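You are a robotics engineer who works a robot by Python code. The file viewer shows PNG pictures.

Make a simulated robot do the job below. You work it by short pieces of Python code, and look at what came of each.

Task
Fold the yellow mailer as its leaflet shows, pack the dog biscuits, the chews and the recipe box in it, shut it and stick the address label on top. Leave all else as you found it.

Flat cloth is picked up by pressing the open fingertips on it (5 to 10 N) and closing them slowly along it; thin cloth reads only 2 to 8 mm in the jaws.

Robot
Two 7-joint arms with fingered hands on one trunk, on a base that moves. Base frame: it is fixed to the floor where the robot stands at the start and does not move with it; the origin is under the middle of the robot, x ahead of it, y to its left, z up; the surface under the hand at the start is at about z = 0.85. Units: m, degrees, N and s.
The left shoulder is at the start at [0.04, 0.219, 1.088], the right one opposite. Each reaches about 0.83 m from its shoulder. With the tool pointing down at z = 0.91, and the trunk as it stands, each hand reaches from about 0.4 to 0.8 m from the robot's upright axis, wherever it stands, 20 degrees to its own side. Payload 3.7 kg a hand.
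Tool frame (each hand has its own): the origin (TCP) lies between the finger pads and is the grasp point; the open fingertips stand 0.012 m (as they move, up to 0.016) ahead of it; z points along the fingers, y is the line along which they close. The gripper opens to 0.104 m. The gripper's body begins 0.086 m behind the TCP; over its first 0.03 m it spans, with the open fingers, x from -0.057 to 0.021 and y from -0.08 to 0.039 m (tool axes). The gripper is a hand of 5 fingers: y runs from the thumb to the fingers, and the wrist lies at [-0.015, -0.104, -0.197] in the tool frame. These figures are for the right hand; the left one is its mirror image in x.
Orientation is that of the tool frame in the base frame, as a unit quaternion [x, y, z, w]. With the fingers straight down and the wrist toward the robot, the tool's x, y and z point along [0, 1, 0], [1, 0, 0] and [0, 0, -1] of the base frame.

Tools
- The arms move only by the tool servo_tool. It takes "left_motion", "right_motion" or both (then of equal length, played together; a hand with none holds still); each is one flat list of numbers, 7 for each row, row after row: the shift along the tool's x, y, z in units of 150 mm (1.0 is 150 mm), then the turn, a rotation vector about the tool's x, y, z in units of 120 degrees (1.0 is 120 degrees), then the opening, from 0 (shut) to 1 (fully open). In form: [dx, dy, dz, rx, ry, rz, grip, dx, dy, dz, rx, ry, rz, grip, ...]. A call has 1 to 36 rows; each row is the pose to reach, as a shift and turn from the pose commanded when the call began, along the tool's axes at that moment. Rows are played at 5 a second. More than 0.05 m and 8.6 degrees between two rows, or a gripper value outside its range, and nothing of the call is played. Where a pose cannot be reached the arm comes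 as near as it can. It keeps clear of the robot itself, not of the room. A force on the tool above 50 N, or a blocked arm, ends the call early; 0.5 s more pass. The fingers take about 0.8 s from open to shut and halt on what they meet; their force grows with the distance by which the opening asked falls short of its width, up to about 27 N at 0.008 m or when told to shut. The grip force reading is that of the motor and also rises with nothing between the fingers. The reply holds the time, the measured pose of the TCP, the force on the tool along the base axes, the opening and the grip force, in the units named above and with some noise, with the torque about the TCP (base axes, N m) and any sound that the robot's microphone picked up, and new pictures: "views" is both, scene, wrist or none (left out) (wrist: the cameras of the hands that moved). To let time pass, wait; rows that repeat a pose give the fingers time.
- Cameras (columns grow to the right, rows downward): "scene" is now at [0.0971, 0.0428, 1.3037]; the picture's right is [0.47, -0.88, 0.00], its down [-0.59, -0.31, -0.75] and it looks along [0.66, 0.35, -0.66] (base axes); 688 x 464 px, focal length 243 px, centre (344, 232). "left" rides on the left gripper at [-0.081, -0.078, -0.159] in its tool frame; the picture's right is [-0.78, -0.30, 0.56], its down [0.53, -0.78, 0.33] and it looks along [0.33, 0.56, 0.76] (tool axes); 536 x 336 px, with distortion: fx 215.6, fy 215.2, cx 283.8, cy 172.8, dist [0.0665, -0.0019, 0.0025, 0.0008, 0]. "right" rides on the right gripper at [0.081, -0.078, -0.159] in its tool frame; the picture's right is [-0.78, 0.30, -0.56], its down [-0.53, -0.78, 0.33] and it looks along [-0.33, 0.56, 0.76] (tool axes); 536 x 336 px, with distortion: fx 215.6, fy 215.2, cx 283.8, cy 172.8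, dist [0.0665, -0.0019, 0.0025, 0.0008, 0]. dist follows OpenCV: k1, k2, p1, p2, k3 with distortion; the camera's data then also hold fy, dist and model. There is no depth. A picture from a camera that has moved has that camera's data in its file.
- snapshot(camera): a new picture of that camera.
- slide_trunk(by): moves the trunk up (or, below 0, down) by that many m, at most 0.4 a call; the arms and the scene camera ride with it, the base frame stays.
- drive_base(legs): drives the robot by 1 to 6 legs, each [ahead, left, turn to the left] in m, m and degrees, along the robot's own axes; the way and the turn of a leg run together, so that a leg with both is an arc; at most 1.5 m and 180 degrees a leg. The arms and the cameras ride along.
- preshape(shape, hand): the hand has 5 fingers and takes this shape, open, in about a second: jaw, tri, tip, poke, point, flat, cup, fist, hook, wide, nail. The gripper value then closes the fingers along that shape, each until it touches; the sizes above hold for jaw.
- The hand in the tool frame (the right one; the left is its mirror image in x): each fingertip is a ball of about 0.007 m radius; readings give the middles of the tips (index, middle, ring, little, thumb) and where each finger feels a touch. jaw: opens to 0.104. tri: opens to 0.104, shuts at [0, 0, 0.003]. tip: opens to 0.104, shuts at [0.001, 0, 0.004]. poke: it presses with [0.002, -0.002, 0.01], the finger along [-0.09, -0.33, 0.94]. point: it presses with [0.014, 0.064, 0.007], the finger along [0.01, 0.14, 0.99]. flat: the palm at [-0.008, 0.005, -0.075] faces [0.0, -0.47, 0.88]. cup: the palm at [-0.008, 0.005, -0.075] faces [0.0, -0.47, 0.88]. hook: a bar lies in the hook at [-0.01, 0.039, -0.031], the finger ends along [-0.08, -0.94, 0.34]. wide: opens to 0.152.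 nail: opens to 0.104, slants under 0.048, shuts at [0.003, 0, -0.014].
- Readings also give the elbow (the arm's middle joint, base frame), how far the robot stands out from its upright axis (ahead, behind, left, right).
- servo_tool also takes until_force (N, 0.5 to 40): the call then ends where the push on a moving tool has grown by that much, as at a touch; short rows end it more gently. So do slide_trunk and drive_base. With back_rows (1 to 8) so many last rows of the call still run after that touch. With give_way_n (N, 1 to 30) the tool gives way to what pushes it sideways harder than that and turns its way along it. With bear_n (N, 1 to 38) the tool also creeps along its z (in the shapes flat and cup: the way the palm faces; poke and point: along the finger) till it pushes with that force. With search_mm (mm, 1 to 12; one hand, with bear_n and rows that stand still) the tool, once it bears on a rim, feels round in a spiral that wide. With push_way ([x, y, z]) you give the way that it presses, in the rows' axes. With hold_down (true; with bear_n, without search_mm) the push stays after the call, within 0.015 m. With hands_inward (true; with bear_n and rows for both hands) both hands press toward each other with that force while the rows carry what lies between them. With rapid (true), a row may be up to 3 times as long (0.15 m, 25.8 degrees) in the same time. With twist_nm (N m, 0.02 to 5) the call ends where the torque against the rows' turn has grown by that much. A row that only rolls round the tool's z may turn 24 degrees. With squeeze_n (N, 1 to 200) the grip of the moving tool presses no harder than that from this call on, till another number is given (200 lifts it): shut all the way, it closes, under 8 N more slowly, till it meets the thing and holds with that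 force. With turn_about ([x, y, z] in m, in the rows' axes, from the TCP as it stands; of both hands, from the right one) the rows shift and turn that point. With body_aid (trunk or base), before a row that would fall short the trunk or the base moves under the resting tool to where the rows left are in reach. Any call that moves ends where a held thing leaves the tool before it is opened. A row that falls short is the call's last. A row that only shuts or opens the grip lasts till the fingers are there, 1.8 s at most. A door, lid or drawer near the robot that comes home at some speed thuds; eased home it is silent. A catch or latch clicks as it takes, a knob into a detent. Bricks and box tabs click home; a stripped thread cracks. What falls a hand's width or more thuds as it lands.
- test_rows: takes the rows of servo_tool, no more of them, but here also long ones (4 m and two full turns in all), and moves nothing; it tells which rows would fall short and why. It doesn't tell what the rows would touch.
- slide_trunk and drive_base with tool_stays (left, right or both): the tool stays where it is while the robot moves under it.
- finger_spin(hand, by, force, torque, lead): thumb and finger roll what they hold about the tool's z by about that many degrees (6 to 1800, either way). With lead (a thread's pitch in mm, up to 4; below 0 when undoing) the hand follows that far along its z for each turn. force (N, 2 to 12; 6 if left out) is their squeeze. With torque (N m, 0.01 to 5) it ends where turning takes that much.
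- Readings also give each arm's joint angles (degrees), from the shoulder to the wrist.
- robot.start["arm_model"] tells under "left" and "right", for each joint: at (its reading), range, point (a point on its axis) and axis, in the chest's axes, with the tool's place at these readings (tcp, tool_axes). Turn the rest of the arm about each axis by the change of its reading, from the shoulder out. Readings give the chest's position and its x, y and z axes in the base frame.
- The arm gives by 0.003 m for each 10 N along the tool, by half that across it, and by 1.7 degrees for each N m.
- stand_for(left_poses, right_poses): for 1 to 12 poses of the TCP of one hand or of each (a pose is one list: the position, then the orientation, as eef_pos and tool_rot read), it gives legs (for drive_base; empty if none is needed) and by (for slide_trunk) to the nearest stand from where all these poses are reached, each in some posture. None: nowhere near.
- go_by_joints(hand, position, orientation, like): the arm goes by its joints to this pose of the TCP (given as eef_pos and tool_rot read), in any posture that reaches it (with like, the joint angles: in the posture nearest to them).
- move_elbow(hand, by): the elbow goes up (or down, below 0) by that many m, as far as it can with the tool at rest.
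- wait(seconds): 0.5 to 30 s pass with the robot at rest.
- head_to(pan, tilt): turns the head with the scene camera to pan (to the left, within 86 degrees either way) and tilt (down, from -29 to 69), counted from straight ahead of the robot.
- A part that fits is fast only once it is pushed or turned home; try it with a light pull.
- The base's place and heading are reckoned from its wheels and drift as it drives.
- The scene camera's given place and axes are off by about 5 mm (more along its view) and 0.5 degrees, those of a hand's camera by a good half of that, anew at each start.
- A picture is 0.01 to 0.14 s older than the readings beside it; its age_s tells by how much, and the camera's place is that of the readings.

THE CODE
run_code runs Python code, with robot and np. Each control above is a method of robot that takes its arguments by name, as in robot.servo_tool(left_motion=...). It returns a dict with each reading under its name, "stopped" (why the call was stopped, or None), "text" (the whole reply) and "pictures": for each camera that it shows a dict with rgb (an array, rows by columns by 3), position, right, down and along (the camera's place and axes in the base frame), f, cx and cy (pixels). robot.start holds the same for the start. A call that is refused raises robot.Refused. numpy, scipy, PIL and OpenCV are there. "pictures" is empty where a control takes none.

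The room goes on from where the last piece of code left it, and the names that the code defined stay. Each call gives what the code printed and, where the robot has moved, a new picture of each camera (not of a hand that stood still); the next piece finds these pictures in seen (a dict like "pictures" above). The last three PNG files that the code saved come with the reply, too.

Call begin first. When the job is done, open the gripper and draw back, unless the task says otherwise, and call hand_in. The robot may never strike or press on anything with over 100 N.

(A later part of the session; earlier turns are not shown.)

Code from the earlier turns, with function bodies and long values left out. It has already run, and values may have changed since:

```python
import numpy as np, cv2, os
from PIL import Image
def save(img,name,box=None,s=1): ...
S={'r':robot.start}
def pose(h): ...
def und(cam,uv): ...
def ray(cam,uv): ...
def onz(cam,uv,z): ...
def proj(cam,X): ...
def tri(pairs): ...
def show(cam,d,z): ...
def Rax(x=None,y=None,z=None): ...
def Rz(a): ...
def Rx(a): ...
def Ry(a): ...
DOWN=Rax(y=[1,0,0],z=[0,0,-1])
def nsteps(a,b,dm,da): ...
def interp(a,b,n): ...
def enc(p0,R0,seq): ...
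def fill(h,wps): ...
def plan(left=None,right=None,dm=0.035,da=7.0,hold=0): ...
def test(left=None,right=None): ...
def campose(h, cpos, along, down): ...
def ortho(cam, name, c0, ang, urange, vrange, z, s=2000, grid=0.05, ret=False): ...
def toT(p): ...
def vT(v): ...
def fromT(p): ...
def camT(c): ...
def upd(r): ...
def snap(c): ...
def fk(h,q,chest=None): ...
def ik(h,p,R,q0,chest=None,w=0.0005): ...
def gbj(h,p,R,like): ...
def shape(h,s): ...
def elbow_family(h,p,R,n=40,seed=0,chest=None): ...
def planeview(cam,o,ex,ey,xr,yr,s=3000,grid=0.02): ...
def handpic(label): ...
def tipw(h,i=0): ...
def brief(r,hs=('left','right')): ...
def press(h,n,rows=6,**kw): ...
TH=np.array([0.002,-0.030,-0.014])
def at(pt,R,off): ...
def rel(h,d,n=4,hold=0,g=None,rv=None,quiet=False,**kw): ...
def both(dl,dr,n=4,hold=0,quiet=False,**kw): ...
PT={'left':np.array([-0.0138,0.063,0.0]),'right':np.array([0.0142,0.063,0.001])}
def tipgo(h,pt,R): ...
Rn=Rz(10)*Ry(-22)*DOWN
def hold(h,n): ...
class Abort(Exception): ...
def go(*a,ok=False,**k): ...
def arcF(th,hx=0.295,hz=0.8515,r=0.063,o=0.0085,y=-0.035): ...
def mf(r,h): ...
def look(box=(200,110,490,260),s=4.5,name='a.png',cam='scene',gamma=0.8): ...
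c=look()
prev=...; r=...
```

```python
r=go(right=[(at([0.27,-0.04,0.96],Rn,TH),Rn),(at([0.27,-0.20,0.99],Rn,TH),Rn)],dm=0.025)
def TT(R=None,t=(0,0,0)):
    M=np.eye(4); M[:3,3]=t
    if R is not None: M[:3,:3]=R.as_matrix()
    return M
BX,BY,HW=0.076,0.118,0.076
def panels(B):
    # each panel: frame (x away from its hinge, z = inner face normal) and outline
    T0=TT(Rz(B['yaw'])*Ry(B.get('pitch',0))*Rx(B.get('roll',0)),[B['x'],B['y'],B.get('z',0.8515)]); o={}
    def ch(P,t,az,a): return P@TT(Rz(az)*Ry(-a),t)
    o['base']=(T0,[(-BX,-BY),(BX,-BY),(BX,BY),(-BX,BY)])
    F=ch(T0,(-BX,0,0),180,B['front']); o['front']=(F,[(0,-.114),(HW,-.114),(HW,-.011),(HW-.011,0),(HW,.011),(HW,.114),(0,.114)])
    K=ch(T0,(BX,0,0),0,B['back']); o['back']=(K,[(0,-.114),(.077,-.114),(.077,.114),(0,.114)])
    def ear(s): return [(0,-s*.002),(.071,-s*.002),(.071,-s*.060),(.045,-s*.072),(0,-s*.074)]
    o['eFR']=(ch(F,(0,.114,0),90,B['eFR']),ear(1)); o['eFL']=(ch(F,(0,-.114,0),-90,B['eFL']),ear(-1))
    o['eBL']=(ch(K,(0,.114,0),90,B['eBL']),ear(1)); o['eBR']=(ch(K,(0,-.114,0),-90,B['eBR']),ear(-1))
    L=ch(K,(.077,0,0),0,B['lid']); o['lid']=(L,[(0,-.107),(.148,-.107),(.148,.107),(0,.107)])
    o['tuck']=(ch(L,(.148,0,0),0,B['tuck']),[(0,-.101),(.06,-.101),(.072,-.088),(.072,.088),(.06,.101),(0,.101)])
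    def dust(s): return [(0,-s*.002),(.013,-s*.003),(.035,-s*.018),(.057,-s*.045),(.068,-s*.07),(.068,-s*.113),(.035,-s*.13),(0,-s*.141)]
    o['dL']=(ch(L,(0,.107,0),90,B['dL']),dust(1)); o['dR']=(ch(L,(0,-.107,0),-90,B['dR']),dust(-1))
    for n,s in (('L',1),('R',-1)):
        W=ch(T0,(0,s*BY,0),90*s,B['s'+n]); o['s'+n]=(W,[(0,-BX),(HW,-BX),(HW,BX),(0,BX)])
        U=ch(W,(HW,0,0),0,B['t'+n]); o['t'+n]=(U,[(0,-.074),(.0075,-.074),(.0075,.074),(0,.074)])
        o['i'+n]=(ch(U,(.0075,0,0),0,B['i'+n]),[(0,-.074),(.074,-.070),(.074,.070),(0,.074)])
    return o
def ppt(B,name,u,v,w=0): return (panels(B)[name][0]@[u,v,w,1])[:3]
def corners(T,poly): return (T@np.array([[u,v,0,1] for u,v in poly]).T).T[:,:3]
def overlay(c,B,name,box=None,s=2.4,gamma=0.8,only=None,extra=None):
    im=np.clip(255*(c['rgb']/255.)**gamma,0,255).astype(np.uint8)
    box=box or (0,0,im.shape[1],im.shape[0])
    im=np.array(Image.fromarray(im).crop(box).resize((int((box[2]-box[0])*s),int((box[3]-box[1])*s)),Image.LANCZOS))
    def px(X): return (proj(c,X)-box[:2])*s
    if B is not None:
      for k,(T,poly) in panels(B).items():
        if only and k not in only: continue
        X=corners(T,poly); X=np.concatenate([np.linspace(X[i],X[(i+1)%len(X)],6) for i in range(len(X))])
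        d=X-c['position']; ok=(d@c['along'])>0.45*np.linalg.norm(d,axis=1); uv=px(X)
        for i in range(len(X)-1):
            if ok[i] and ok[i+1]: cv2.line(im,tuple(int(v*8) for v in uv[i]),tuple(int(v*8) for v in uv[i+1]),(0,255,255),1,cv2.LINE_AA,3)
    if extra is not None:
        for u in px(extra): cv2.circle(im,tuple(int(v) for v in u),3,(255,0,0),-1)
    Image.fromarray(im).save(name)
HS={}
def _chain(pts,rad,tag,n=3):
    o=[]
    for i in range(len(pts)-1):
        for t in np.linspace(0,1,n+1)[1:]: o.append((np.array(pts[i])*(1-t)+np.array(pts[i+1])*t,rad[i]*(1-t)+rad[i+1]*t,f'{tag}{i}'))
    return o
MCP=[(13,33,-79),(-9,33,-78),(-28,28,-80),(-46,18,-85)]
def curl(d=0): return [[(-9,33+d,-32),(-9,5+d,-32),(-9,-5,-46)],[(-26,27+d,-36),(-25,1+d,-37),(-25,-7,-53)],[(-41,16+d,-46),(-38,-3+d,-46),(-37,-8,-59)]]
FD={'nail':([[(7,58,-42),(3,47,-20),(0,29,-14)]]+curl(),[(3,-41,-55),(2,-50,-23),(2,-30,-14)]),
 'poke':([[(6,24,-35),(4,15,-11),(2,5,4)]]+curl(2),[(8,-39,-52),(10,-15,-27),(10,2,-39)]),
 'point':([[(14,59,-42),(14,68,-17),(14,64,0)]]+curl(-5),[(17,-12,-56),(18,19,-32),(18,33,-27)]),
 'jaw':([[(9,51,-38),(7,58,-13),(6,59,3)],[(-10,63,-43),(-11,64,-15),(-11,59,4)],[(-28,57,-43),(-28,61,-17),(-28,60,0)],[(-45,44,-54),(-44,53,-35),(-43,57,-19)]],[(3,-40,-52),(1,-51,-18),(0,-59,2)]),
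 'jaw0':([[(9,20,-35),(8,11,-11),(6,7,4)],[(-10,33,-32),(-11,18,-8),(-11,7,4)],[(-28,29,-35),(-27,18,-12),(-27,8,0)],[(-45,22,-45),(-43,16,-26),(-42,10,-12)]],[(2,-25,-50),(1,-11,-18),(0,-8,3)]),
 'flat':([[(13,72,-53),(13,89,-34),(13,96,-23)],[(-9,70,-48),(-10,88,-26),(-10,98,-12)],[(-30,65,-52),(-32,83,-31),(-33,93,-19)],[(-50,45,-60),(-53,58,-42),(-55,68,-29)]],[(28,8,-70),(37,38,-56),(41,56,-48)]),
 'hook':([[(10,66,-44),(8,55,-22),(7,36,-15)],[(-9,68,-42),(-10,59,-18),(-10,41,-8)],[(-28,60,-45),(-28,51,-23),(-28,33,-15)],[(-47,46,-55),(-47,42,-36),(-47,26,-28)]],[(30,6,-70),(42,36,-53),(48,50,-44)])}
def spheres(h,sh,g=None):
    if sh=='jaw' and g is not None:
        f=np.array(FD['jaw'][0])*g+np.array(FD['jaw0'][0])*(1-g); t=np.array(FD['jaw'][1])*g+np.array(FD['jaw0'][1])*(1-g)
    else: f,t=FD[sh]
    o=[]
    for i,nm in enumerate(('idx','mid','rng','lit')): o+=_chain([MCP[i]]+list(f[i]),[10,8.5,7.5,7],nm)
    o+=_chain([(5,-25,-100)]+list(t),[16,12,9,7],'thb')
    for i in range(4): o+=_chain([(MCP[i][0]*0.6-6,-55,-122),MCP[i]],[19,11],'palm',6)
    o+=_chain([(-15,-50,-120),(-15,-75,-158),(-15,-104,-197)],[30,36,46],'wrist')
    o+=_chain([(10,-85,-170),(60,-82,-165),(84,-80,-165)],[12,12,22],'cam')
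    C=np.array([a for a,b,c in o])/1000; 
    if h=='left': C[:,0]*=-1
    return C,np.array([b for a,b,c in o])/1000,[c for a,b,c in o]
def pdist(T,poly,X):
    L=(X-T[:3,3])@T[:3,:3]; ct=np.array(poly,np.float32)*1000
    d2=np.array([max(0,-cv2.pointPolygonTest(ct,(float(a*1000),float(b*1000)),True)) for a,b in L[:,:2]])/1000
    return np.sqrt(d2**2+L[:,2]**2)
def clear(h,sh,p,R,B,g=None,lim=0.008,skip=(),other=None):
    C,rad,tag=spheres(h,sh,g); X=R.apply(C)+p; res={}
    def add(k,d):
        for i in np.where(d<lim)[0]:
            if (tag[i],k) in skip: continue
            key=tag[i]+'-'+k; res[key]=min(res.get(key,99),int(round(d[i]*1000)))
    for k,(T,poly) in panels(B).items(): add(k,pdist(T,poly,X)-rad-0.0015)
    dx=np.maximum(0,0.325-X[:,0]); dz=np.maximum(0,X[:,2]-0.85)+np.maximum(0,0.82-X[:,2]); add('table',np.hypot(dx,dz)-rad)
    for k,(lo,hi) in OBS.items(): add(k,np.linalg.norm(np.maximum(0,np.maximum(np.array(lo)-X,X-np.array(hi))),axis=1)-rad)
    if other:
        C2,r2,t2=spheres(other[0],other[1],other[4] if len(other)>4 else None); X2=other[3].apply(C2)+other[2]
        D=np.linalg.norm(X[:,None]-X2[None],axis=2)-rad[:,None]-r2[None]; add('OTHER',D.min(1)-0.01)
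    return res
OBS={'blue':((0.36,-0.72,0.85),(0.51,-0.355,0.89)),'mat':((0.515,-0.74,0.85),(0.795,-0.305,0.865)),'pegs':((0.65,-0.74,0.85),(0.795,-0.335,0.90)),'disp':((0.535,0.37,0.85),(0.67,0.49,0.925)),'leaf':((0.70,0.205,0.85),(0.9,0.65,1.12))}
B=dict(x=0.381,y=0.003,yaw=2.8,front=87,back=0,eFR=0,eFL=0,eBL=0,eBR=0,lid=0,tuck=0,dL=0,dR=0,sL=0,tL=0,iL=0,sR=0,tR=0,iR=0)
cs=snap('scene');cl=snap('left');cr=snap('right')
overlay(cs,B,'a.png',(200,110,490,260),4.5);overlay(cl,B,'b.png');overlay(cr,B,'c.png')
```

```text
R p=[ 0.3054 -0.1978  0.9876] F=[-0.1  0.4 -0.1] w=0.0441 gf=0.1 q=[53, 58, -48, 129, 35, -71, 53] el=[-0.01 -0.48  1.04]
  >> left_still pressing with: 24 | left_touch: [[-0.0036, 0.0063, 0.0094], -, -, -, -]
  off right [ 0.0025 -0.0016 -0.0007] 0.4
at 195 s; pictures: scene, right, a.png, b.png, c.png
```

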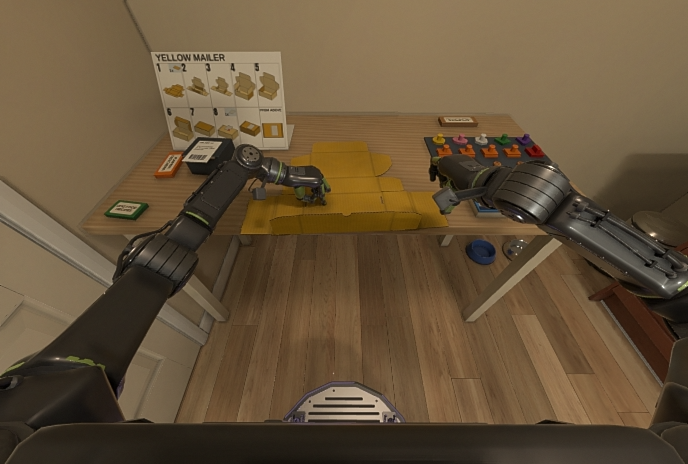

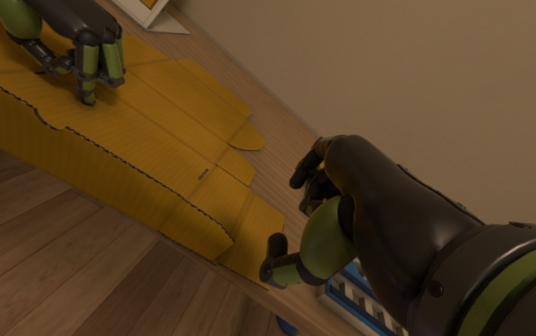

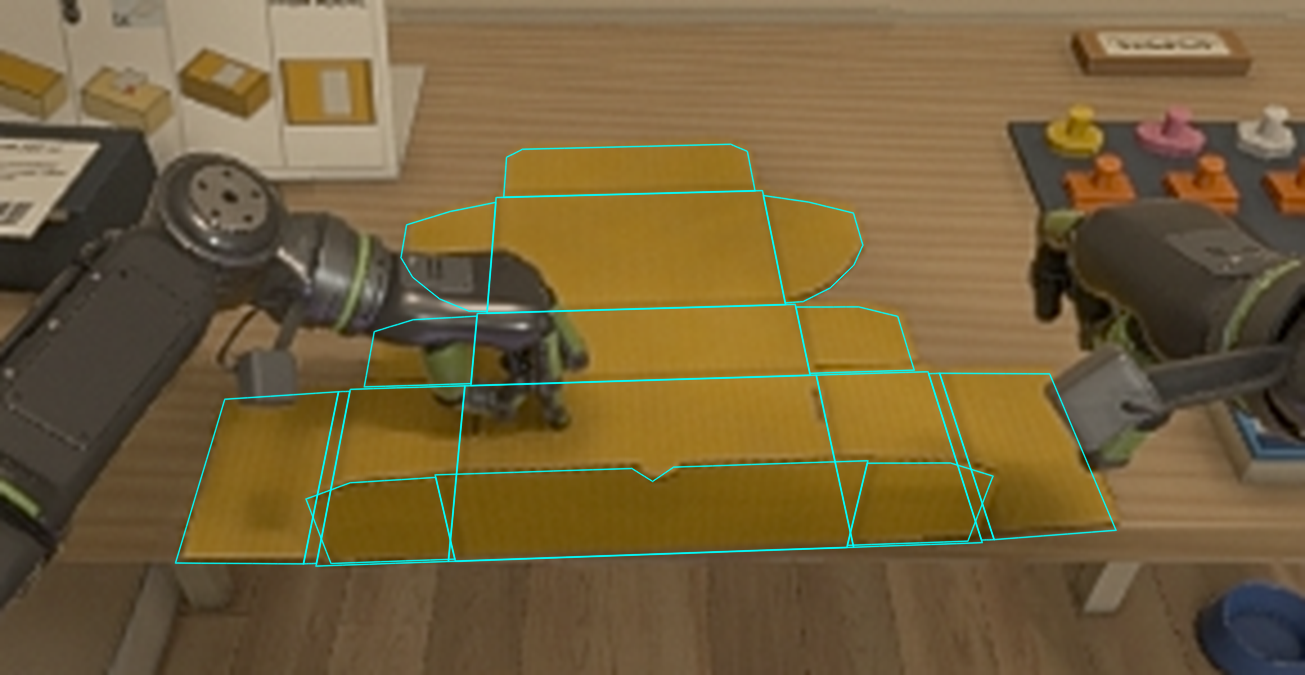

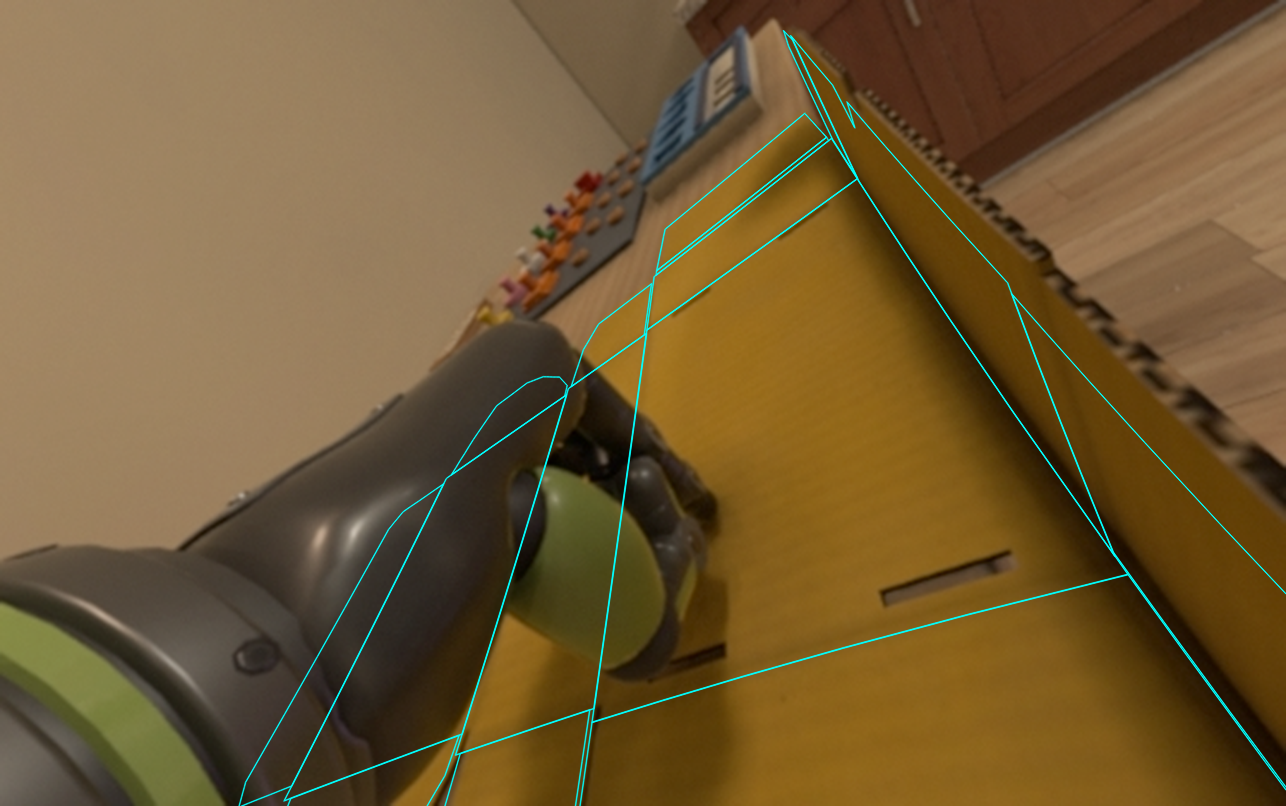

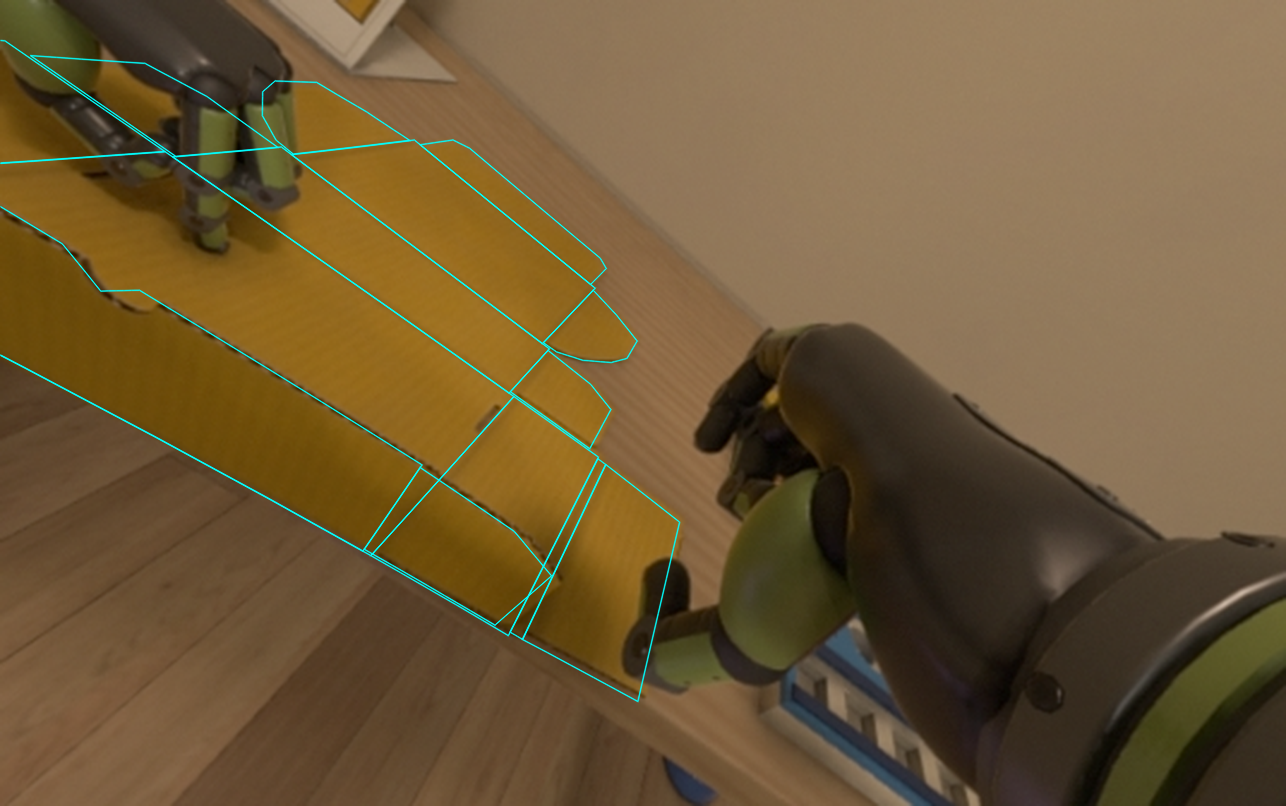

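```python
r=go(right=[(at([0.275,-0.04,0.96],Rn,TH),Rn),(at(arcF(75,hx=0.307),Rn,TH),Rn)],dm=0.025)
r=go(right=[(at(arcF(a,hx=0.307),Rn,TH),Rn) for a in np.linspace(75,129,12)[1:]],dm=0.007,hold=3); print(mf(r,'right'))
r=go(right=[(at(arcF(a,hx=0.307),Rn,TH),Rn) for a in np.linspace(129,78,7)[1:]],dm=0.012,hold=1)
r=go(right=[(at([0.275,-0.04,0.96],Rn,TH),Rn),(at([0.30,-0.20,0.99],Rn,TH),Rn)],dm=0.025)
B['front']=90
cl=snap('left');overlay(cl,B,'b.png',only=['base','front','eFL','eFR'])
```

```text
R p=[ 0.3141 -0.0303  0.908 ] F=[-0.2 -0.2 -0.9] w=0.0441 gf=0.0 q=[53, 27, -66, 117, 8, -82, 63] el=[ 0.08 -0.35  0.97]
  >> left_still pressing with: 24 | left_touch: [[-0.004, 0.0065, 0.0114], -, -, -, -]
 R p=[ 0.3729 -0.0315  0.9042] F=[-3.5 -0.4  1.4] w=0.0435 gf=0.0 q=[56, 25, -65, 105, 12, -73, 59] el=[ 0.09 -0.33  0.98]
  >> left_mean force: [2.79, 2.58, 23.53] | left_still pressing with: 24 | left_touch: [[-0.0031, 0.0074, 0.0113], -, -, -, -] | right_mean force: [-3.86, -0.6, 1.29] | right_touch: [-, -, -, -, [-0.0021, -0.0245, -0.007]]
[-3.9   0.13  1.29]
 R p=[ 0.3176 -0.0311  0.908 ] F=[-0.6 -0.3  0.8] w=0.0434 gf=0.1 q=[54, 27, -66, 117, 9, -82, 64] el=[ 0.08 -0.35  0.97]
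  >> left_still pressing with: 24 | left_touch: [[-0.0052, 0.0073, 0.0097], -, -, -, -]
 R p=[ 0.3332 -0.1967  0.989 ] F=[-0.8 -0.7 -0.4] w=0.0434 gf=0.1 q=[55, 54, -48, 122, 35, -70, 49] el=[ 0.01 -0.47  1.04]
  >> left_still pressing with: 24 | left_touch: [[-0.0042, 0.0069, 0.0103], -, -, -, -]
at 204 s; pictures: scene, right, b.png
```

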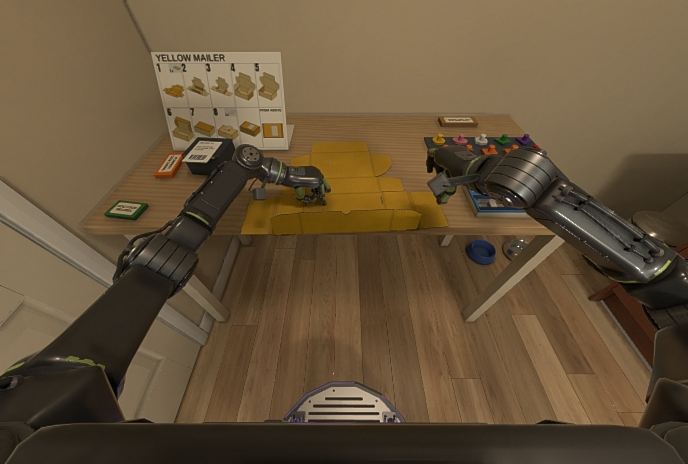

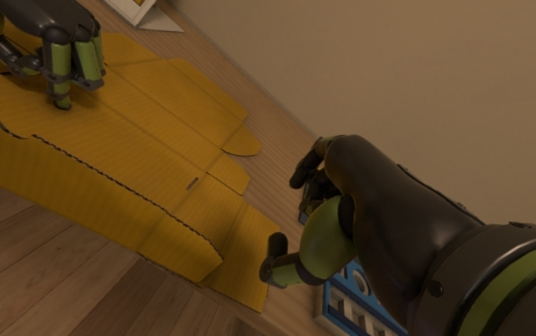

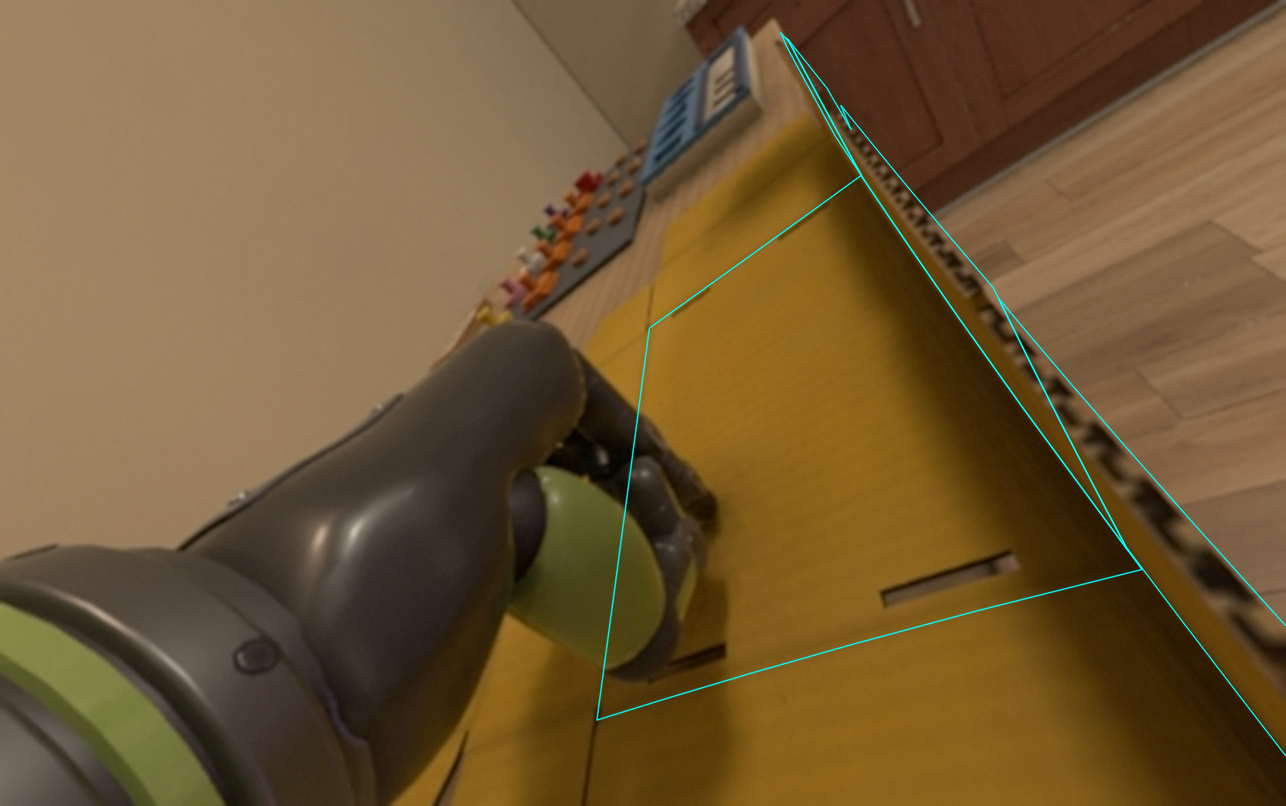

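```python
ch=S['r']['chest position'].copy(); print(ch); ch[0]=-0.06
qL=[50,40,-50,120,40,-80,40];qR=[60,30,-55,80,70,-60,0]
for z in (0.895,1.02):
    for t in (0,-15):
        print('L',z,t,ik('left',np.array([0.31,0.01,z]),Rz(2.8)*Ry(t)*DOWN,qL,ch))
def hookpose(Bk,yaw,tilt,lag,u=0.047,v=0.062):
    # thumb centre under the right dust flap
    T=panels(Bk)['dR'][0]; pt=(T@[u,v,-0.0085,1])[:3]
    a=Bk['back']+Bk['lid']
    R=Rz(Bk['yaw'])*Ry(-max(0,a-lag))*Rz(yaw)*Ry(-tilt)*DOWN
    return at(pt,R,TH),R
for yaw,tilt,lag in ((60,20,0),(60,20,25),(45,20,25),(30,20,35)):
  print(yaw,tilt,lag); q=qR
  for a in (7,20,35,50,65,75):
    Bk=dict(B,back=a,lid=-min(a,35)/35*12,dR=-min(a,35)/35*15)
    p,R=hookpose(Bk,yaw,tilt,lag); q,e,ea,el=ik('right',p,R,q,ch)
    print(' ',a,p,q,e,el,clear('right','nail',p,R,Bk,lim=0.004))
```

```text
[-0.2016 -0.001   1.1366]
L 0.895 0 (array([  67.1,   18.4,  -79.9,  128.3,   35.7, -113. ,   95.5]), 0.0, 0.0, array([0.263, 0.299, 1.022]))
L 0.895 -15 (array([  79.4,   15.2, -100.5,  133.4,   27. , -113. ,  113.2]), 0.0, 0.0, array([0.284, 0.282, 1.077]))
L 1.02 0 (array([  92.2,   17.6,  -74.5,  126.8,   64.6, -113. ,  101.9]), 0.0, 0.0, array([0.286, 0.295, 1.155]))
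L 1.02 -15 (array([ 100.1,   15.4,  -86.7,  135. ,   54.8, -113. ,  113.6]), 0.0, 0.0, array([0.285, 0.282, 1.194]))
60 20 0
  7 [ 0.6204 -0.1114  0.8535] [ 60.4  17.1 -37.4  41.5  91.3 -58.6 -69.6] 0.0 [ 0.255 -0.303  0.999] {'idx2-lid': 1, 'idx2-dR': 1, 'thb1-dR': -4, 'thb2-dR': -3, 'thb1-table': -3, 'thb2-table': -3}
  20 [ 0.6175 -0.1102  0.8783] [ 55.5  21.3 -36.   55.1  90.  -53.5 -68.6] 0.0 [ 0.237 -0.325  0.98 ] {'idx2-lid': -4, 'idx2-dR': -3, 'thb1-dR': -4, 'thb2-dR': -4}
  35 [ 0.6087 -0.1086  0.9056] [ 50.2  24.9 -33.9  67.7  88.5 -47.6 -69.7] 0.0 [ 0.216 -0.345  0.962] {'idx1-lid': 3, 'idx2-lid': -8, 'idx2-dR': -5, 'thb1-dR': -5, 'thb2-dR': -6}
  50 [ 0.5898 -0.1096  0.9415] [ 42.1  28.3 -29.4  81.9  88.4 -39.5 -77. ] 0.0 [ 0.184 -0.363  0.938] {'idx1-lid': 3, 'idx2-lid': -8, 'idx2-dR': -5, 'thb1-dR': -5, 'thb2-dR': -6}
  65 [ 0.5622 -0.1109  0.9713] [ 32.8  29.  -23.1  92.7  92.1 -33.4 -91.5] 0.0 [ 0.149 -0.368  0.91 ] {'idx1-lid': 3, 'idx2-lid': -8, 'idx2-dR': -5, 'thb1-dR': -5, 'thb2-dR': -6}
  75 [ 0.5399 -0.112   0.9868] [  25.9   26.7  -17.2   98.2   97.6  -32.4 -106.3] 0.0 [ 0.123 -0.358  0.888] {'idx1-lid': 3, 'idx2-lid': -8, 'idx2-dR': -5, 'thb1-dR': -5, 'thb2-dR': -6}
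60 20 25
  7 [ 0.6202 -0.1114  0.852 ] [ 63.8  14.7 -37.8  34.3  91.1 -62.  -69. ] 0.0 [ 0.266 -0.29   1.014] {'idx2-lid': -2, 'idx2-dR': -2, 'thb1-dR': -3, 'thb2-dR': -4, 'thb1-table': -2, 'thb2-table': -2}
  20 [ 0.6173 -0.1102  0.874 ] [ 63.9  16.6 -38.4  39.8  90.2 -62.8 -64. ] 0.0 [ 0.264 -0.3    1.016] {'idx1-lid': -1, 'idx2-lid': -8, 'idx2-dR': -5, 'mid1-dR': 3, 'thb1-dR': -5, 'thb2-dR': -6}
  35 [ 0.6091 -0.1086  0.8982] [ 63.6  19.2 -39.   47.3  89.1 -63.7 -57.7] 0.0 [ 0.259 -0.313  1.015] {'idx1-lid': -6, 'idx2-lid': -2, 'mid0-lid': -7, 'mid1-lid': 1, 'mid0-dR': -8, 'mid1-dR': -7, 'mid2-dR': 0, 'rng0-dR': -7, 'rng1-dR': -6, 'rng2-dR': 3, 'lit0-dR': 0, 'lit1-dR': 1, 'thb1-dR': -7, 'thb2-dR': -8}
  50 [ 0.592  -0.1095  0.9339] [ 55.7  26.6 -36.3  69.4  86.  -55.9 -54.7] 0.0 [ 0.228 -0.352  0.987] {'idx1-lid': -8, 'idx2-lid': 0, 'mid0-lid': -7, 'mid1-lid': 1, 'mid0-dR': -10, 'mid1-dR': -9, 'mid2-dR': -1, 'rng0-dR': -9, 'rng1-dR': -8, 'rng2-dR': 1, 'lit0-dR': -2, 'lit1-dR': -1, 'thb1-dR': -7, 'thb2-dR': -9}
  65 [ 0.5664 -0.1107  0.9645] [ 46.7  32.3 -32.3  87.2  82.6 -46.3 -56.9] 0.0 [ 0.192 -0.382  0.961] {'idx1-lid': -8, 'idx2-lid': 0, 'mid0-lid': -7, 'mid1-lid': 1, 'mid0-dR': -10, 'mid1-dR': -9, 'mid2-dR': -1, 'rng0-dR': -9, 'rng1-dR': -8, 'rng2-dR': 1, 'lit0-dR': -2, 'lit1-dR': -1, 'thb1-dR': -7, 'thb2-dR': -9}
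  75 [ 0.5452 -0.1118  0.9808] [ 40.1  35.2 -29.3  96.7  81.3 -39.4 -61.2] 0.0 [ 0.165 -0.396  0.945] {'idx1-lid': -8, 'idx2-lid': 0, 'mid0-lid': -7, 'mid1-lid': 1, 'mid0-dR': -10, 'mid1-dR': -9, 'mid2-dR': -1, 'rng0-dR': -9, 'rng1-dR': -8, 'rng2-dR': 1, 'lit0-dR': -2, 'lit1-dR': -1, 'thb1-dR': -7, 'thb2-dR': -9}
45 20 25
  7 [ 0.627  -0.1167  0.852 ] [ 58.4  21.8 -45.1  53.1  82.7 -47.1 -42.8] 0.0 [ 0.243 -0.325  0.992] {'idx2-lid': 2, 'idx2-dR': -2, 'thb1-dR': -4, 'thb2-dR': -4, 'thb1-table': -2, 'thb2-table': -2}
  20 [ 0.6241 -0.1156  0.874 ] [ 59.6  23.2 -45.6  56.7  81.3 -48.5 -38.5] 0.0 [ 0.244 -0.333  0.998] {'idx1-lid': -4, 'idx2-lid': -7, 'idx1-dR': -2, 'idx2-dR': -7, 'mid0-dR': 4, 'mid1-dR': 3, 'thb1-dR': -7, 'thb2-dR': -6}
  35 [ 0.6158 -0.114   0.8982] [ 60.4  25.3 -46.1  62.1  79.5 -50.2 -33. ] 0.0 [ 0.242 -0.344  1.004] {'idx0-lid': 3, 'idx1-lid': -7, 'idx2-lid': 4, 'mid0-lid': 4, 'idx1-dR': 0, 'mid0-dR': -9, 'mid1-dR': -8, 'mid2-dR': 0, 'rng0-dR': -6, 'rng1-dR': -4, 'thb1-dR': -7, 'thb2-dR': -9}
  50 [ 0.5987 -0.1148  0.9353] [ 54.1  31.9 -43.5  79.6  72.6 -41.7 -29. ] 0.0 [ 0.213 -0.377  0.986] {'idx0-lid': 0, 'idx1-lid': -7, 'idx1-dR': 1, 'mid0-dR': -9, 'mid1-dR': -9, 'mid2-dR': -1, 'rng0-dR': -8, 'rng1-dR': -6, 'rng2-dR': 4, 'lit0-dR': 3, 'lit1-dR': 4, 'thb1-dR': -7, 'thb2-dR': -9}
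  65 [ 0.5724 -0.1161  0.9676] [ 45.2  36.9 -39.   94.5  63.5 -31.3 -28. ] 0.0 [ 0.177 -0.401  0.964] {'idx0-lid': 0, 'idx1-lid': -7, 'idx1-dR': 1, 'mid0-dR': -9, 'mid1-dR': -9, 'mid2-dR': -1, 'rng0-dR': -8, 'rng1-dR': -6, 'rng2-dR': 4, 'lit0-dR': 3, 'lit1-dR': 4, 'thb1-dR': -7, 'thb2-dR': -9}
  75 [ 0.5506 -0.1172  0.9848] [ 38.3  39.  -35.5 102.3  57.6 -23.9 -29.1] 0.0 [ 0.151 -0.412  0.947] {'idx0-lid': 0, 'idx1-lid': -7, 'idx1-dR': 1, 'mid0-dR': -9, 'mid1-dR': -9, 'mid2-dR': -1, 'rng0-dR': -8, 'rng1-dR': -6, 'rng2-dR': 4, 'lit0-dR': 3, 'lit1-dR': 4, 'thb1-dR': -7, 'thb2-dR': -9}
30 20 35
  7 [ 0.6322 -0.1236  0.852 ] [ 57.8  26.2 -53.6  64.2  62.6 -37.6  -8.7] 0.0 [ 0.234 -0.347  0.991] {'idx2-dR': -2, 'thb1-dR': -5, 'thb2-dR': -4, 'thb1-table': -2, 'thb2-table': -2}
  20 [ 0.6292 -0.1225  0.874 ] [ 59.1  27.3 -53.3  67.3  61.3 -40.3  -5.7] 0.0 [ 0.235 -0.352  0.998] {'idx1-lid': 0, 'idx2-lid': 4, 'idx1-dR': -6, 'idx2-dR': -8, 'mid1-dR': 3, 'thb1-dR': -9, 'thb2-dR': -6}
  35 [ 0.621  -0.1209  0.8982] [ 60.1  29.  -52.9  71.9  59.7 -43.5  -1.7] 0.0 [ 0.234 -0.361  1.005] {'idx0-lid': -2, 'idx1-lid': -6, 'idx0-tuck': 4, 'idx0-dR': -2, 'idx1-dR': -8, 'mid0-dR': -8, 'mid1-dR': -7, 'mid2-dR': 2, 'rng0-dR': -3, 'rng1-dR': -1, 'thb1-dR': -8, 'thb2-dR': -9}
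  50 [ 0.6039 -0.1217  0.9313] [ 59.5  32.6 -51.4  81.3  55.5 -45.5   4.1] 0.0 [ 0.225 -0.379  1.008] {'idx0-lid': -2, 'idx0-tuck': 3, 'idx0-dR': -4, 'mid0-dR': -7, 'mid1-dR': -6, 'mid2-dR': -6, 'rng0-dR': -2, 'rng1-dR': -9, 'rng2-dR': 0, 'lit0-dR': 4, 'lit1-dR': 1, 'thb1-dR': -4, 'thb2-dR': -9}
  65 [ 0.5785 -0.1229  0.9649] [ 49.4  37.1 -44.3  97.2  39.  -38.8  10.7] 0.0 [ 0.189 -0.401  0.977] {'idx0-lid': -2, 'idx0-tuck': 3, 'idx0-dR': -4, 'mid0-dR': -7, 'mid1-dR': -6, 'mid2-dR': -6, 'rng0-dR': -2, 'rng1-dR': -9, 'rng2-dR': 0, 'lit0-dR': 4, 'lit1-dR': 1, 'thb1-dR': -4, 'thb2-dR': -9}
  75 [ 0.5571 -0.124   0.9832] [ 40.7  38.  -38.3 105.7  27.5 -33.9  12.9] 0.0 [ 0.161 -0.407  0.951] {'idx0-lid': -2, 'idx0-tuck': 3, 'idx0-dR': -4, 'mid0-dR': -7, 'mid1-dR': -6, 'mid2-dR': -6, 'rng0-dR': -2, 'rng1-dR': -9, 'rng2-dR': 0, 'lit0-dR': 4, 'lit1-dR': 1, 'thb1-dR': -4, 'thb2-dR': -9}
at 204 s; pictures: none, as the robot has not moved
```

```python
ch[0]=-0.09
for yaw,tilt,lag in ((60,33,3),(75,33,3)):
  print(yaw,tilt,lag); q=qR
  for a in (7,20,35,50,65,80,95):
    Bk=dict(B,back=a,lid=-min(a,35)/35*12,dR=-0*min(a,35)/35*15)
    p,R=hookpose(Bk,yaw,tilt,lag,u=0.046,v=0.065); q,e,ea,el=ik('right',p,R,q,ch)
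    print(' ',a,p,q,e,el,clear('right','nail',p,R,Bk,lim=0.01))
print('stage 2')
def pushlid(Bk,tilt,roll,yaw=90,u=0.075,v=-0.075):
    T=panels(Bk)['lid'][0]; pt=(T@[u,v,-0.0105,1])[:3]
    R=Rz(Bk['yaw'])*Ry(roll)*Rz(yaw)*Ry(-tilt)*DOWN
    return at(pt,R,PT['right']),R
for tilt in (55,):
  q=qR
  for a in (45,65,85,105,125):
    Bk=dict(B,back=a,lid=min(a-45,35)/35*17)
    for roll in (0,30,60):
        p,R=pushlid(Bk,tilt,roll,yaw=95); q,e,ea,el=ik('right',p,R,q,ch)
        print(' ',a,roll,p,q,e,el,clear('right','point',p,R,Bk,lim=0.003))
```

```text
60 33 3
  7 [ 0.6227 -0.1109  0.8627] [ 70.7   8.  -25.5   7.7 101.5 -63.1 -96.4] 0.0047 [ 0.254 -0.257  1.05 ] {'thb1-dR': -5, 'thb2-dR': 0, 'thb1-table': -5, 'thb2-table': -3}
  20 [ 0.6175 -0.1112  0.8921] [ 61.2  13.7 -25.   31.6 101.3 -60.2 -90.8] 0.0 [ 0.231 -0.288  1.003] {'thb1-dR': -5, 'thb2-dR': 0}
  35 [ 0.6046 -0.1118  0.9238] [ 53.2  17.9 -22.8  50.6 101.3 -55.8 -90.1] 0.0 [ 0.205 -0.311  0.969] {'thb1-dR': -5, 'thb2-dR': 0}
  50 [ 0.5811 -0.113   0.958 ] [ 44.1  19.9 -17.3  66.7 103.3 -51.9 -98.7] 0.0 [ 0.173 -0.324  0.934] {'thb1-dR': -5, 'thb2-dR': 0}
  65 [ 0.5495 -0.1145  0.9849] [  35.5   19.2  -10.8   78.2  106.8  -51.2 -111.9] 0.0 [ 0.141 -0.322  0.903] {'thb1-dR': -5, 'thb2-dR': 0}
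  80 [ 0.5121 -0.1163  1.0028] [  27.6   16.2   -4.    86.2  111.7  -54.4 -128.1] 0.0 [ 0.11  -0.308  0.876] {'thb1-dR': -5, 'thb2-dR': 0}
  95 [ 0.4713 -0.1183  1.0103] [  20.9   12.1    1.9   90.7  117.3  -61.4 -145.6] 0.0 [ 0.08  -0.288  0.854] {'thb1-dR': -5, 'thb2-dR': 0, 'cam1-tR': 8, 'cam1-iR': 3, 'cam1-table': 6}
75 33 3
  7 [ 0.6149 -0.1076  0.8625] [  72.2    8.9  -37.9    7.6  111.4  -71.  -101.2] 0.023 [ 0.255 -0.258  1.055] {'thb1-dR': -5, 'thb2-dR': 0, 'thb1-table': -5, 'thb2-table': -3}
  20 [ 0.6097 -0.1078  0.8907] [  73.6    9.3  -36.     7.5  112.1  -73.3 -107.7] 0.0116 [ 0.257 -0.261  1.063] {'thb1-dR': -5, 'thb2-dR': 0}
  35 [ 0.5971 -0.1084  0.9211] [  68.    14.9  -34.5   24.7  113.2  -72.1 -107.3] 0.0 [ 0.244 -0.291  1.036] {'thb1-dR': -5, 'thb2-dR': 0}
  50 [ 0.5746 -0.1095  0.9535] [  55.3   23.4  -30.2   54.6  113.3  -63.1 -107.7] 0.0 [ 0.203 -0.338  0.983] {'thb1-dR': -5, 'thb2-dR': 0}
  65 [ 0.5444 -0.111   0.979 ] [  45.5   27.2  -24.5   71.8  114.1  -57.9 -115.9] 0.0 [ 0.168 -0.358  0.949] {'thb1-dR': -5, 'thb2-dR': 0}
  80 [ 0.5086 -0.1128  0.9958] [  35.7   28.1  -17.7   84.1  115.7  -55.6 -128.5] 0.0 [ 0.131 -0.365  0.918] {'thb1-dR': -5, 'thb2-dR': 0}
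  95 [ 0.4698 -0.1147  1.0027] [  25.9   26.3  -10.7   92.4  118.3  -57.1 -144.5] 0.0 [ 0.093 -0.358  0.888] {'thb1-dR': -5, 'thb2-dR': 0}
stage 2
  45 0 [ 0.5944 -0.0973  0.9005] [  70.7   10.8  -44.2    7.5  133.7  -87.2 -106.7] 0.0513 [ 0.252 -0.267  1.046] {'idx0-lid': -4, 'idx1-lid': -9, 'idx2-lid': -5, 'idx0-dR': -11, 'idx1-dR': -6, 'palm0-dR': -11, 'wrist1-pegs': -9}
  45 30 [ 0.5666 -0.0986  0.8987] [ 68.4  11.3 -43.7   7.5 135.9 -88.1 -77.8] 0.0472 [ 0.247 -0.27   1.035] {'idx0-lid': 0, 'idx1-lid': -1, 'idx2-lid': 0, 'idx0-dR': -2, 'idx1-dR': -1, 'palm0-dR': 1, 'wrist1-mat': -5, 'wrist1-pegs': -10}
  45 60 [ 0.5416 -0.0999  0.911 ] [ 66.8  11.8 -45.1   7.5 139.3 -89.4 -48. ] 0.0378 [ 0.244 -0.272  1.026] {'idx2-lid': 3, 'thb0-dR': -6, 'thb1-dR': -5, 'thb2-dR': -3, 'wrist1-table': -1, 'wrist1-mat': -16}
  65 0 [ 0.542  -0.0998  0.9398] [  72.4   11.3  -39.1    7.5  129.5  -96.7 -103. ] 0.0248 [ 0.254 -0.271  1.057] {'idx0-lid': 0, 'idx1-lid': -2, 'idx2-lid': 0, 'idx0-dR': -2, 'idx1-dR': -1, 'palm0-dR': 0}
  65 30 [ 0.5142 -0.1012  0.938 ] [ 70.   11.6 -39.1   7.5 132.1 -97.5 -74.5] 0.0201 [ 0.25  -0.272  1.044] {'idx2-lid': 3, 'thb0-dR': -5, 'thb1-dR': -5, 'thb2-dR': -3}
  65 60 [ 0.4892 -0.1024  0.9503] [ 68.3  11.8 -39.9   7.5 134.8 -98.6 -45.3] 0.0098 [ 0.247 -0.273  1.035] {'thb2-lid': 1, 'mid1-dR': -1, 'mid2-dR': 0, 'thb0-dR': -7, 'thb1-dR': -10, 'thb2-dR': -9}
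  85 0 [ 0.481  -0.1028  0.9527] [ 65.2  16.7 -36.4  24.5 130.7 -99.3 -95. ] 0.0 [ 0.236 -0.301  1.023] {'idx2-lid': 3, 'thb0-dR': -4, 'thb1-dR': -4, 'thb2-dR': -2}
  85 30 [ 0.4532 -0.1042  0.9509] [ 58.7  20.6 -37.7  35.2 135.9 -93.8 -63.9] 0.0 [ 0.216 -0.321  0.994] {'thb2-lid': 1, 'mid1-dR': 1, 'mid2-dR': 2, 'thb0-dR': -9, 'thb1-dR': -10, 'thb2-dR': -9}
  85 60 [ 0.4282 -0.1054  0.9632] [ 52.3  26.7 -40.5  49.2 141.7 -85.2 -32.5] 0.0 [ 0.189 -0.352  0.972] {'thb2-lid': 0, 'mid0-dR': 0, 'mid1-dR': -7, 'mid2-dR': -1, 'rng0-dR': 3, 'rng1-dR': -9, 'rng2-dR': -4, 'lit1-dR': 0, 'thb0-dR': -3, 'thb1-dR': -5, 'thb2-dR': -9}
  105 0 [ 0.4289 -0.1054  0.944 ] [ 49.9  26.6 -32.8  55.7 133.  -89.1 -85.6] 0.0 [ 0.182 -0.354  0.964] {'idx2-lid': 3, 'thb2-lid': 2, 'thb0-dR': -13, 'thb1-dR': -12, 'thb2-dR': -7}
  105 30 [ 0.4011 -0.1067  0.9422] [ 46.3  29.8 -36.4  60.  138.8 -84.5 -58.7] 0.0 [ 0.165 -0.368  0.954] {'thb2-lid': 0, 'mid1-dR': -8, 'mid2-dR': -8, 'rng1-dR': -7, 'rng2-dR': -4, 'thb0-dR': -4, 'thb1-dR': -6, 'thb2-dR': -9}
  105 60 [ 0.3761 -0.1079  0.9545] [ 42.7  35.3 -40.6  68.4 145.1 -77.1 -31.1] 0.0 [ 0.143 -0.394  0.951] {'mid0-lid': 3, 'thb2-lid': 0, 'mid0-dR': -10, 'mid1-dR': -2, 'rng0-dR': -7, 'rng1-dR': 1, 'lit0-dR': -3, 'lit1-dR': 3, 'thb0-dR': 0, 'thb1-dR': -4, 'thb2-dR': -8}
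  125 0 [ 0.383  -0.1076  0.918 ] [ 39.9  32.1 -32.   69.3 134.9 -84.1 -85.7] 0.0 [ 0.14  -0.381  0.937] {'thb2-lid': 1, 'mid1-dR': -7, 'mid2-dR': -5, 'thb0-dR': -4, 'thb1-dR': -8, 'thb2-dR': -9}
  125 30 [ 0.3552 -0.109   0.9161] [ 37.3  35.4 -36.4  72.1 141.  -79.6 -60.5] 0.0 [ 0.124 -0.395  0.935] {'thb2-lid': 0, 'mid0-dR': -5, 'mid1-dR': -7, 'rng0-dR': -6, 'rng1-dR': -7, 'rng2-dR': 2, 'lit0-dR': -6, 'lit1-dR': -5, 'thb0-dR': -1, 'thb1-dR': -4, 'thb2-dR': -8, 'wrist1-blue': -2}
  125 60 [ 0.3302 -0.1102  0.9285] [ 34.5  40.8 -41.2  78.6 147.6 -72.7 -34.7] 0.0 [ 0.104 -0.419  0.94 ] {'palm0-eBR': 1, 'thb2-lid': 0, 'mid0-dR': -10, 'rng0-dR': -11, 'thb0-dR': 1, 'thb1-dR': -5, 'thb2-dR': -9, 'palm0-dR': -1, 'wrist1-blue': -10}
at 204 s; pictures: none, as the robot has not moved
```

```python
r=rel('left',[0,0.0,0.03],n=3,quiet=True)
r=go(left=[([0.36,0.13,1.02],Rz(-50)*Ry(-10)*DOWN)],right=[([0.36,-0.22,1.04],Rz(30)*Ry(-22)*DOWN)])
shape('left','jaw')
r=go(left=[([0.30,0.06,1.02],Rz(0)*Ry(0)*DOWN,0.6)])
r=upd(robot.drive_base(legs=[[0.14,0,0]])); brief(r); print(toT(r['robot x, y, heading'][:2]+[0]),r['robot x, y, heading'])
Rp=Rz(2.8)*DOWN
test(left=[([0.305,0.025,0.98],Rp),([0.305,0.025,0.895],Rp)])
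cs=snap('scene');cl=snap('left');cr=snap('right')
overlay(cs,B,'a.png',(170,130,520,330),3.8);overlay(cl,B,'b.png');overlay(cr,B,'c.png')
```

```text
L p=[0.3601 0.1306 1.0191] F=[ 0.3  0.9 -0.3] w=0.0 gf=0.1 q=[69, 40, -47, 94, 79, -72, -6] el=[0.08 0.41 1.06]
 R p=[ 0.3598 -0.2193  1.0403] F=[-1.3  0.1 -0.4] w=0.0434 gf=0.1 q=[64, 59, -46, 107, 71, -55, 13] el=[ 0.   -0.48  1.07]
left jaw 0.0944 [[-0.0048, 0.0511, 0.0051], [0.0109, 0.0548, 0.0044], [0.0272, 0.0522, 0.0006], [0.0424, 0.05, -0.015], [0.0004, -0.0549, 0.0022]]
 L p=[0.3006 0.058  1.0211] F=[-0.1  0.6 -0.3] w=0.0597 gf=0.1 q=[79, 24, -61, 108, 49, -105, 67] el=[0.13 0.33 1.09]
 L p=[0.4402 0.0592 1.0206] F=[-0.2  1.   0.5] w=0.0624 gf=0.1 q=[79, 24, -61, 108, 49, -105, 67] el=[0.27 0.34 1.09]
 R p=[ 0.4996 -0.2206  1.04  ] F=[ 0.   0.  -1.1] w=0.0434 gf=0.0 q=[63, 59, -46, 108, 71, -55, 13] el=[ 0.14 -0.49  1.07]
[-0.0596  0.0008  0.    ] [0.0668, -0.1199, 10.7]
every row is in reach
left fingertips at the last pose, as now bent (base frame): [[0.459, -0.024, 0.89], [0.455, -0.007, 0.89], [0.452, 0.008, 0.894], [0.451, 0.023, 0.907], [0.383, -0.036, 0.891]]
at 212 s; pictures: scene, right, left, a.png, b.png, c.png
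```

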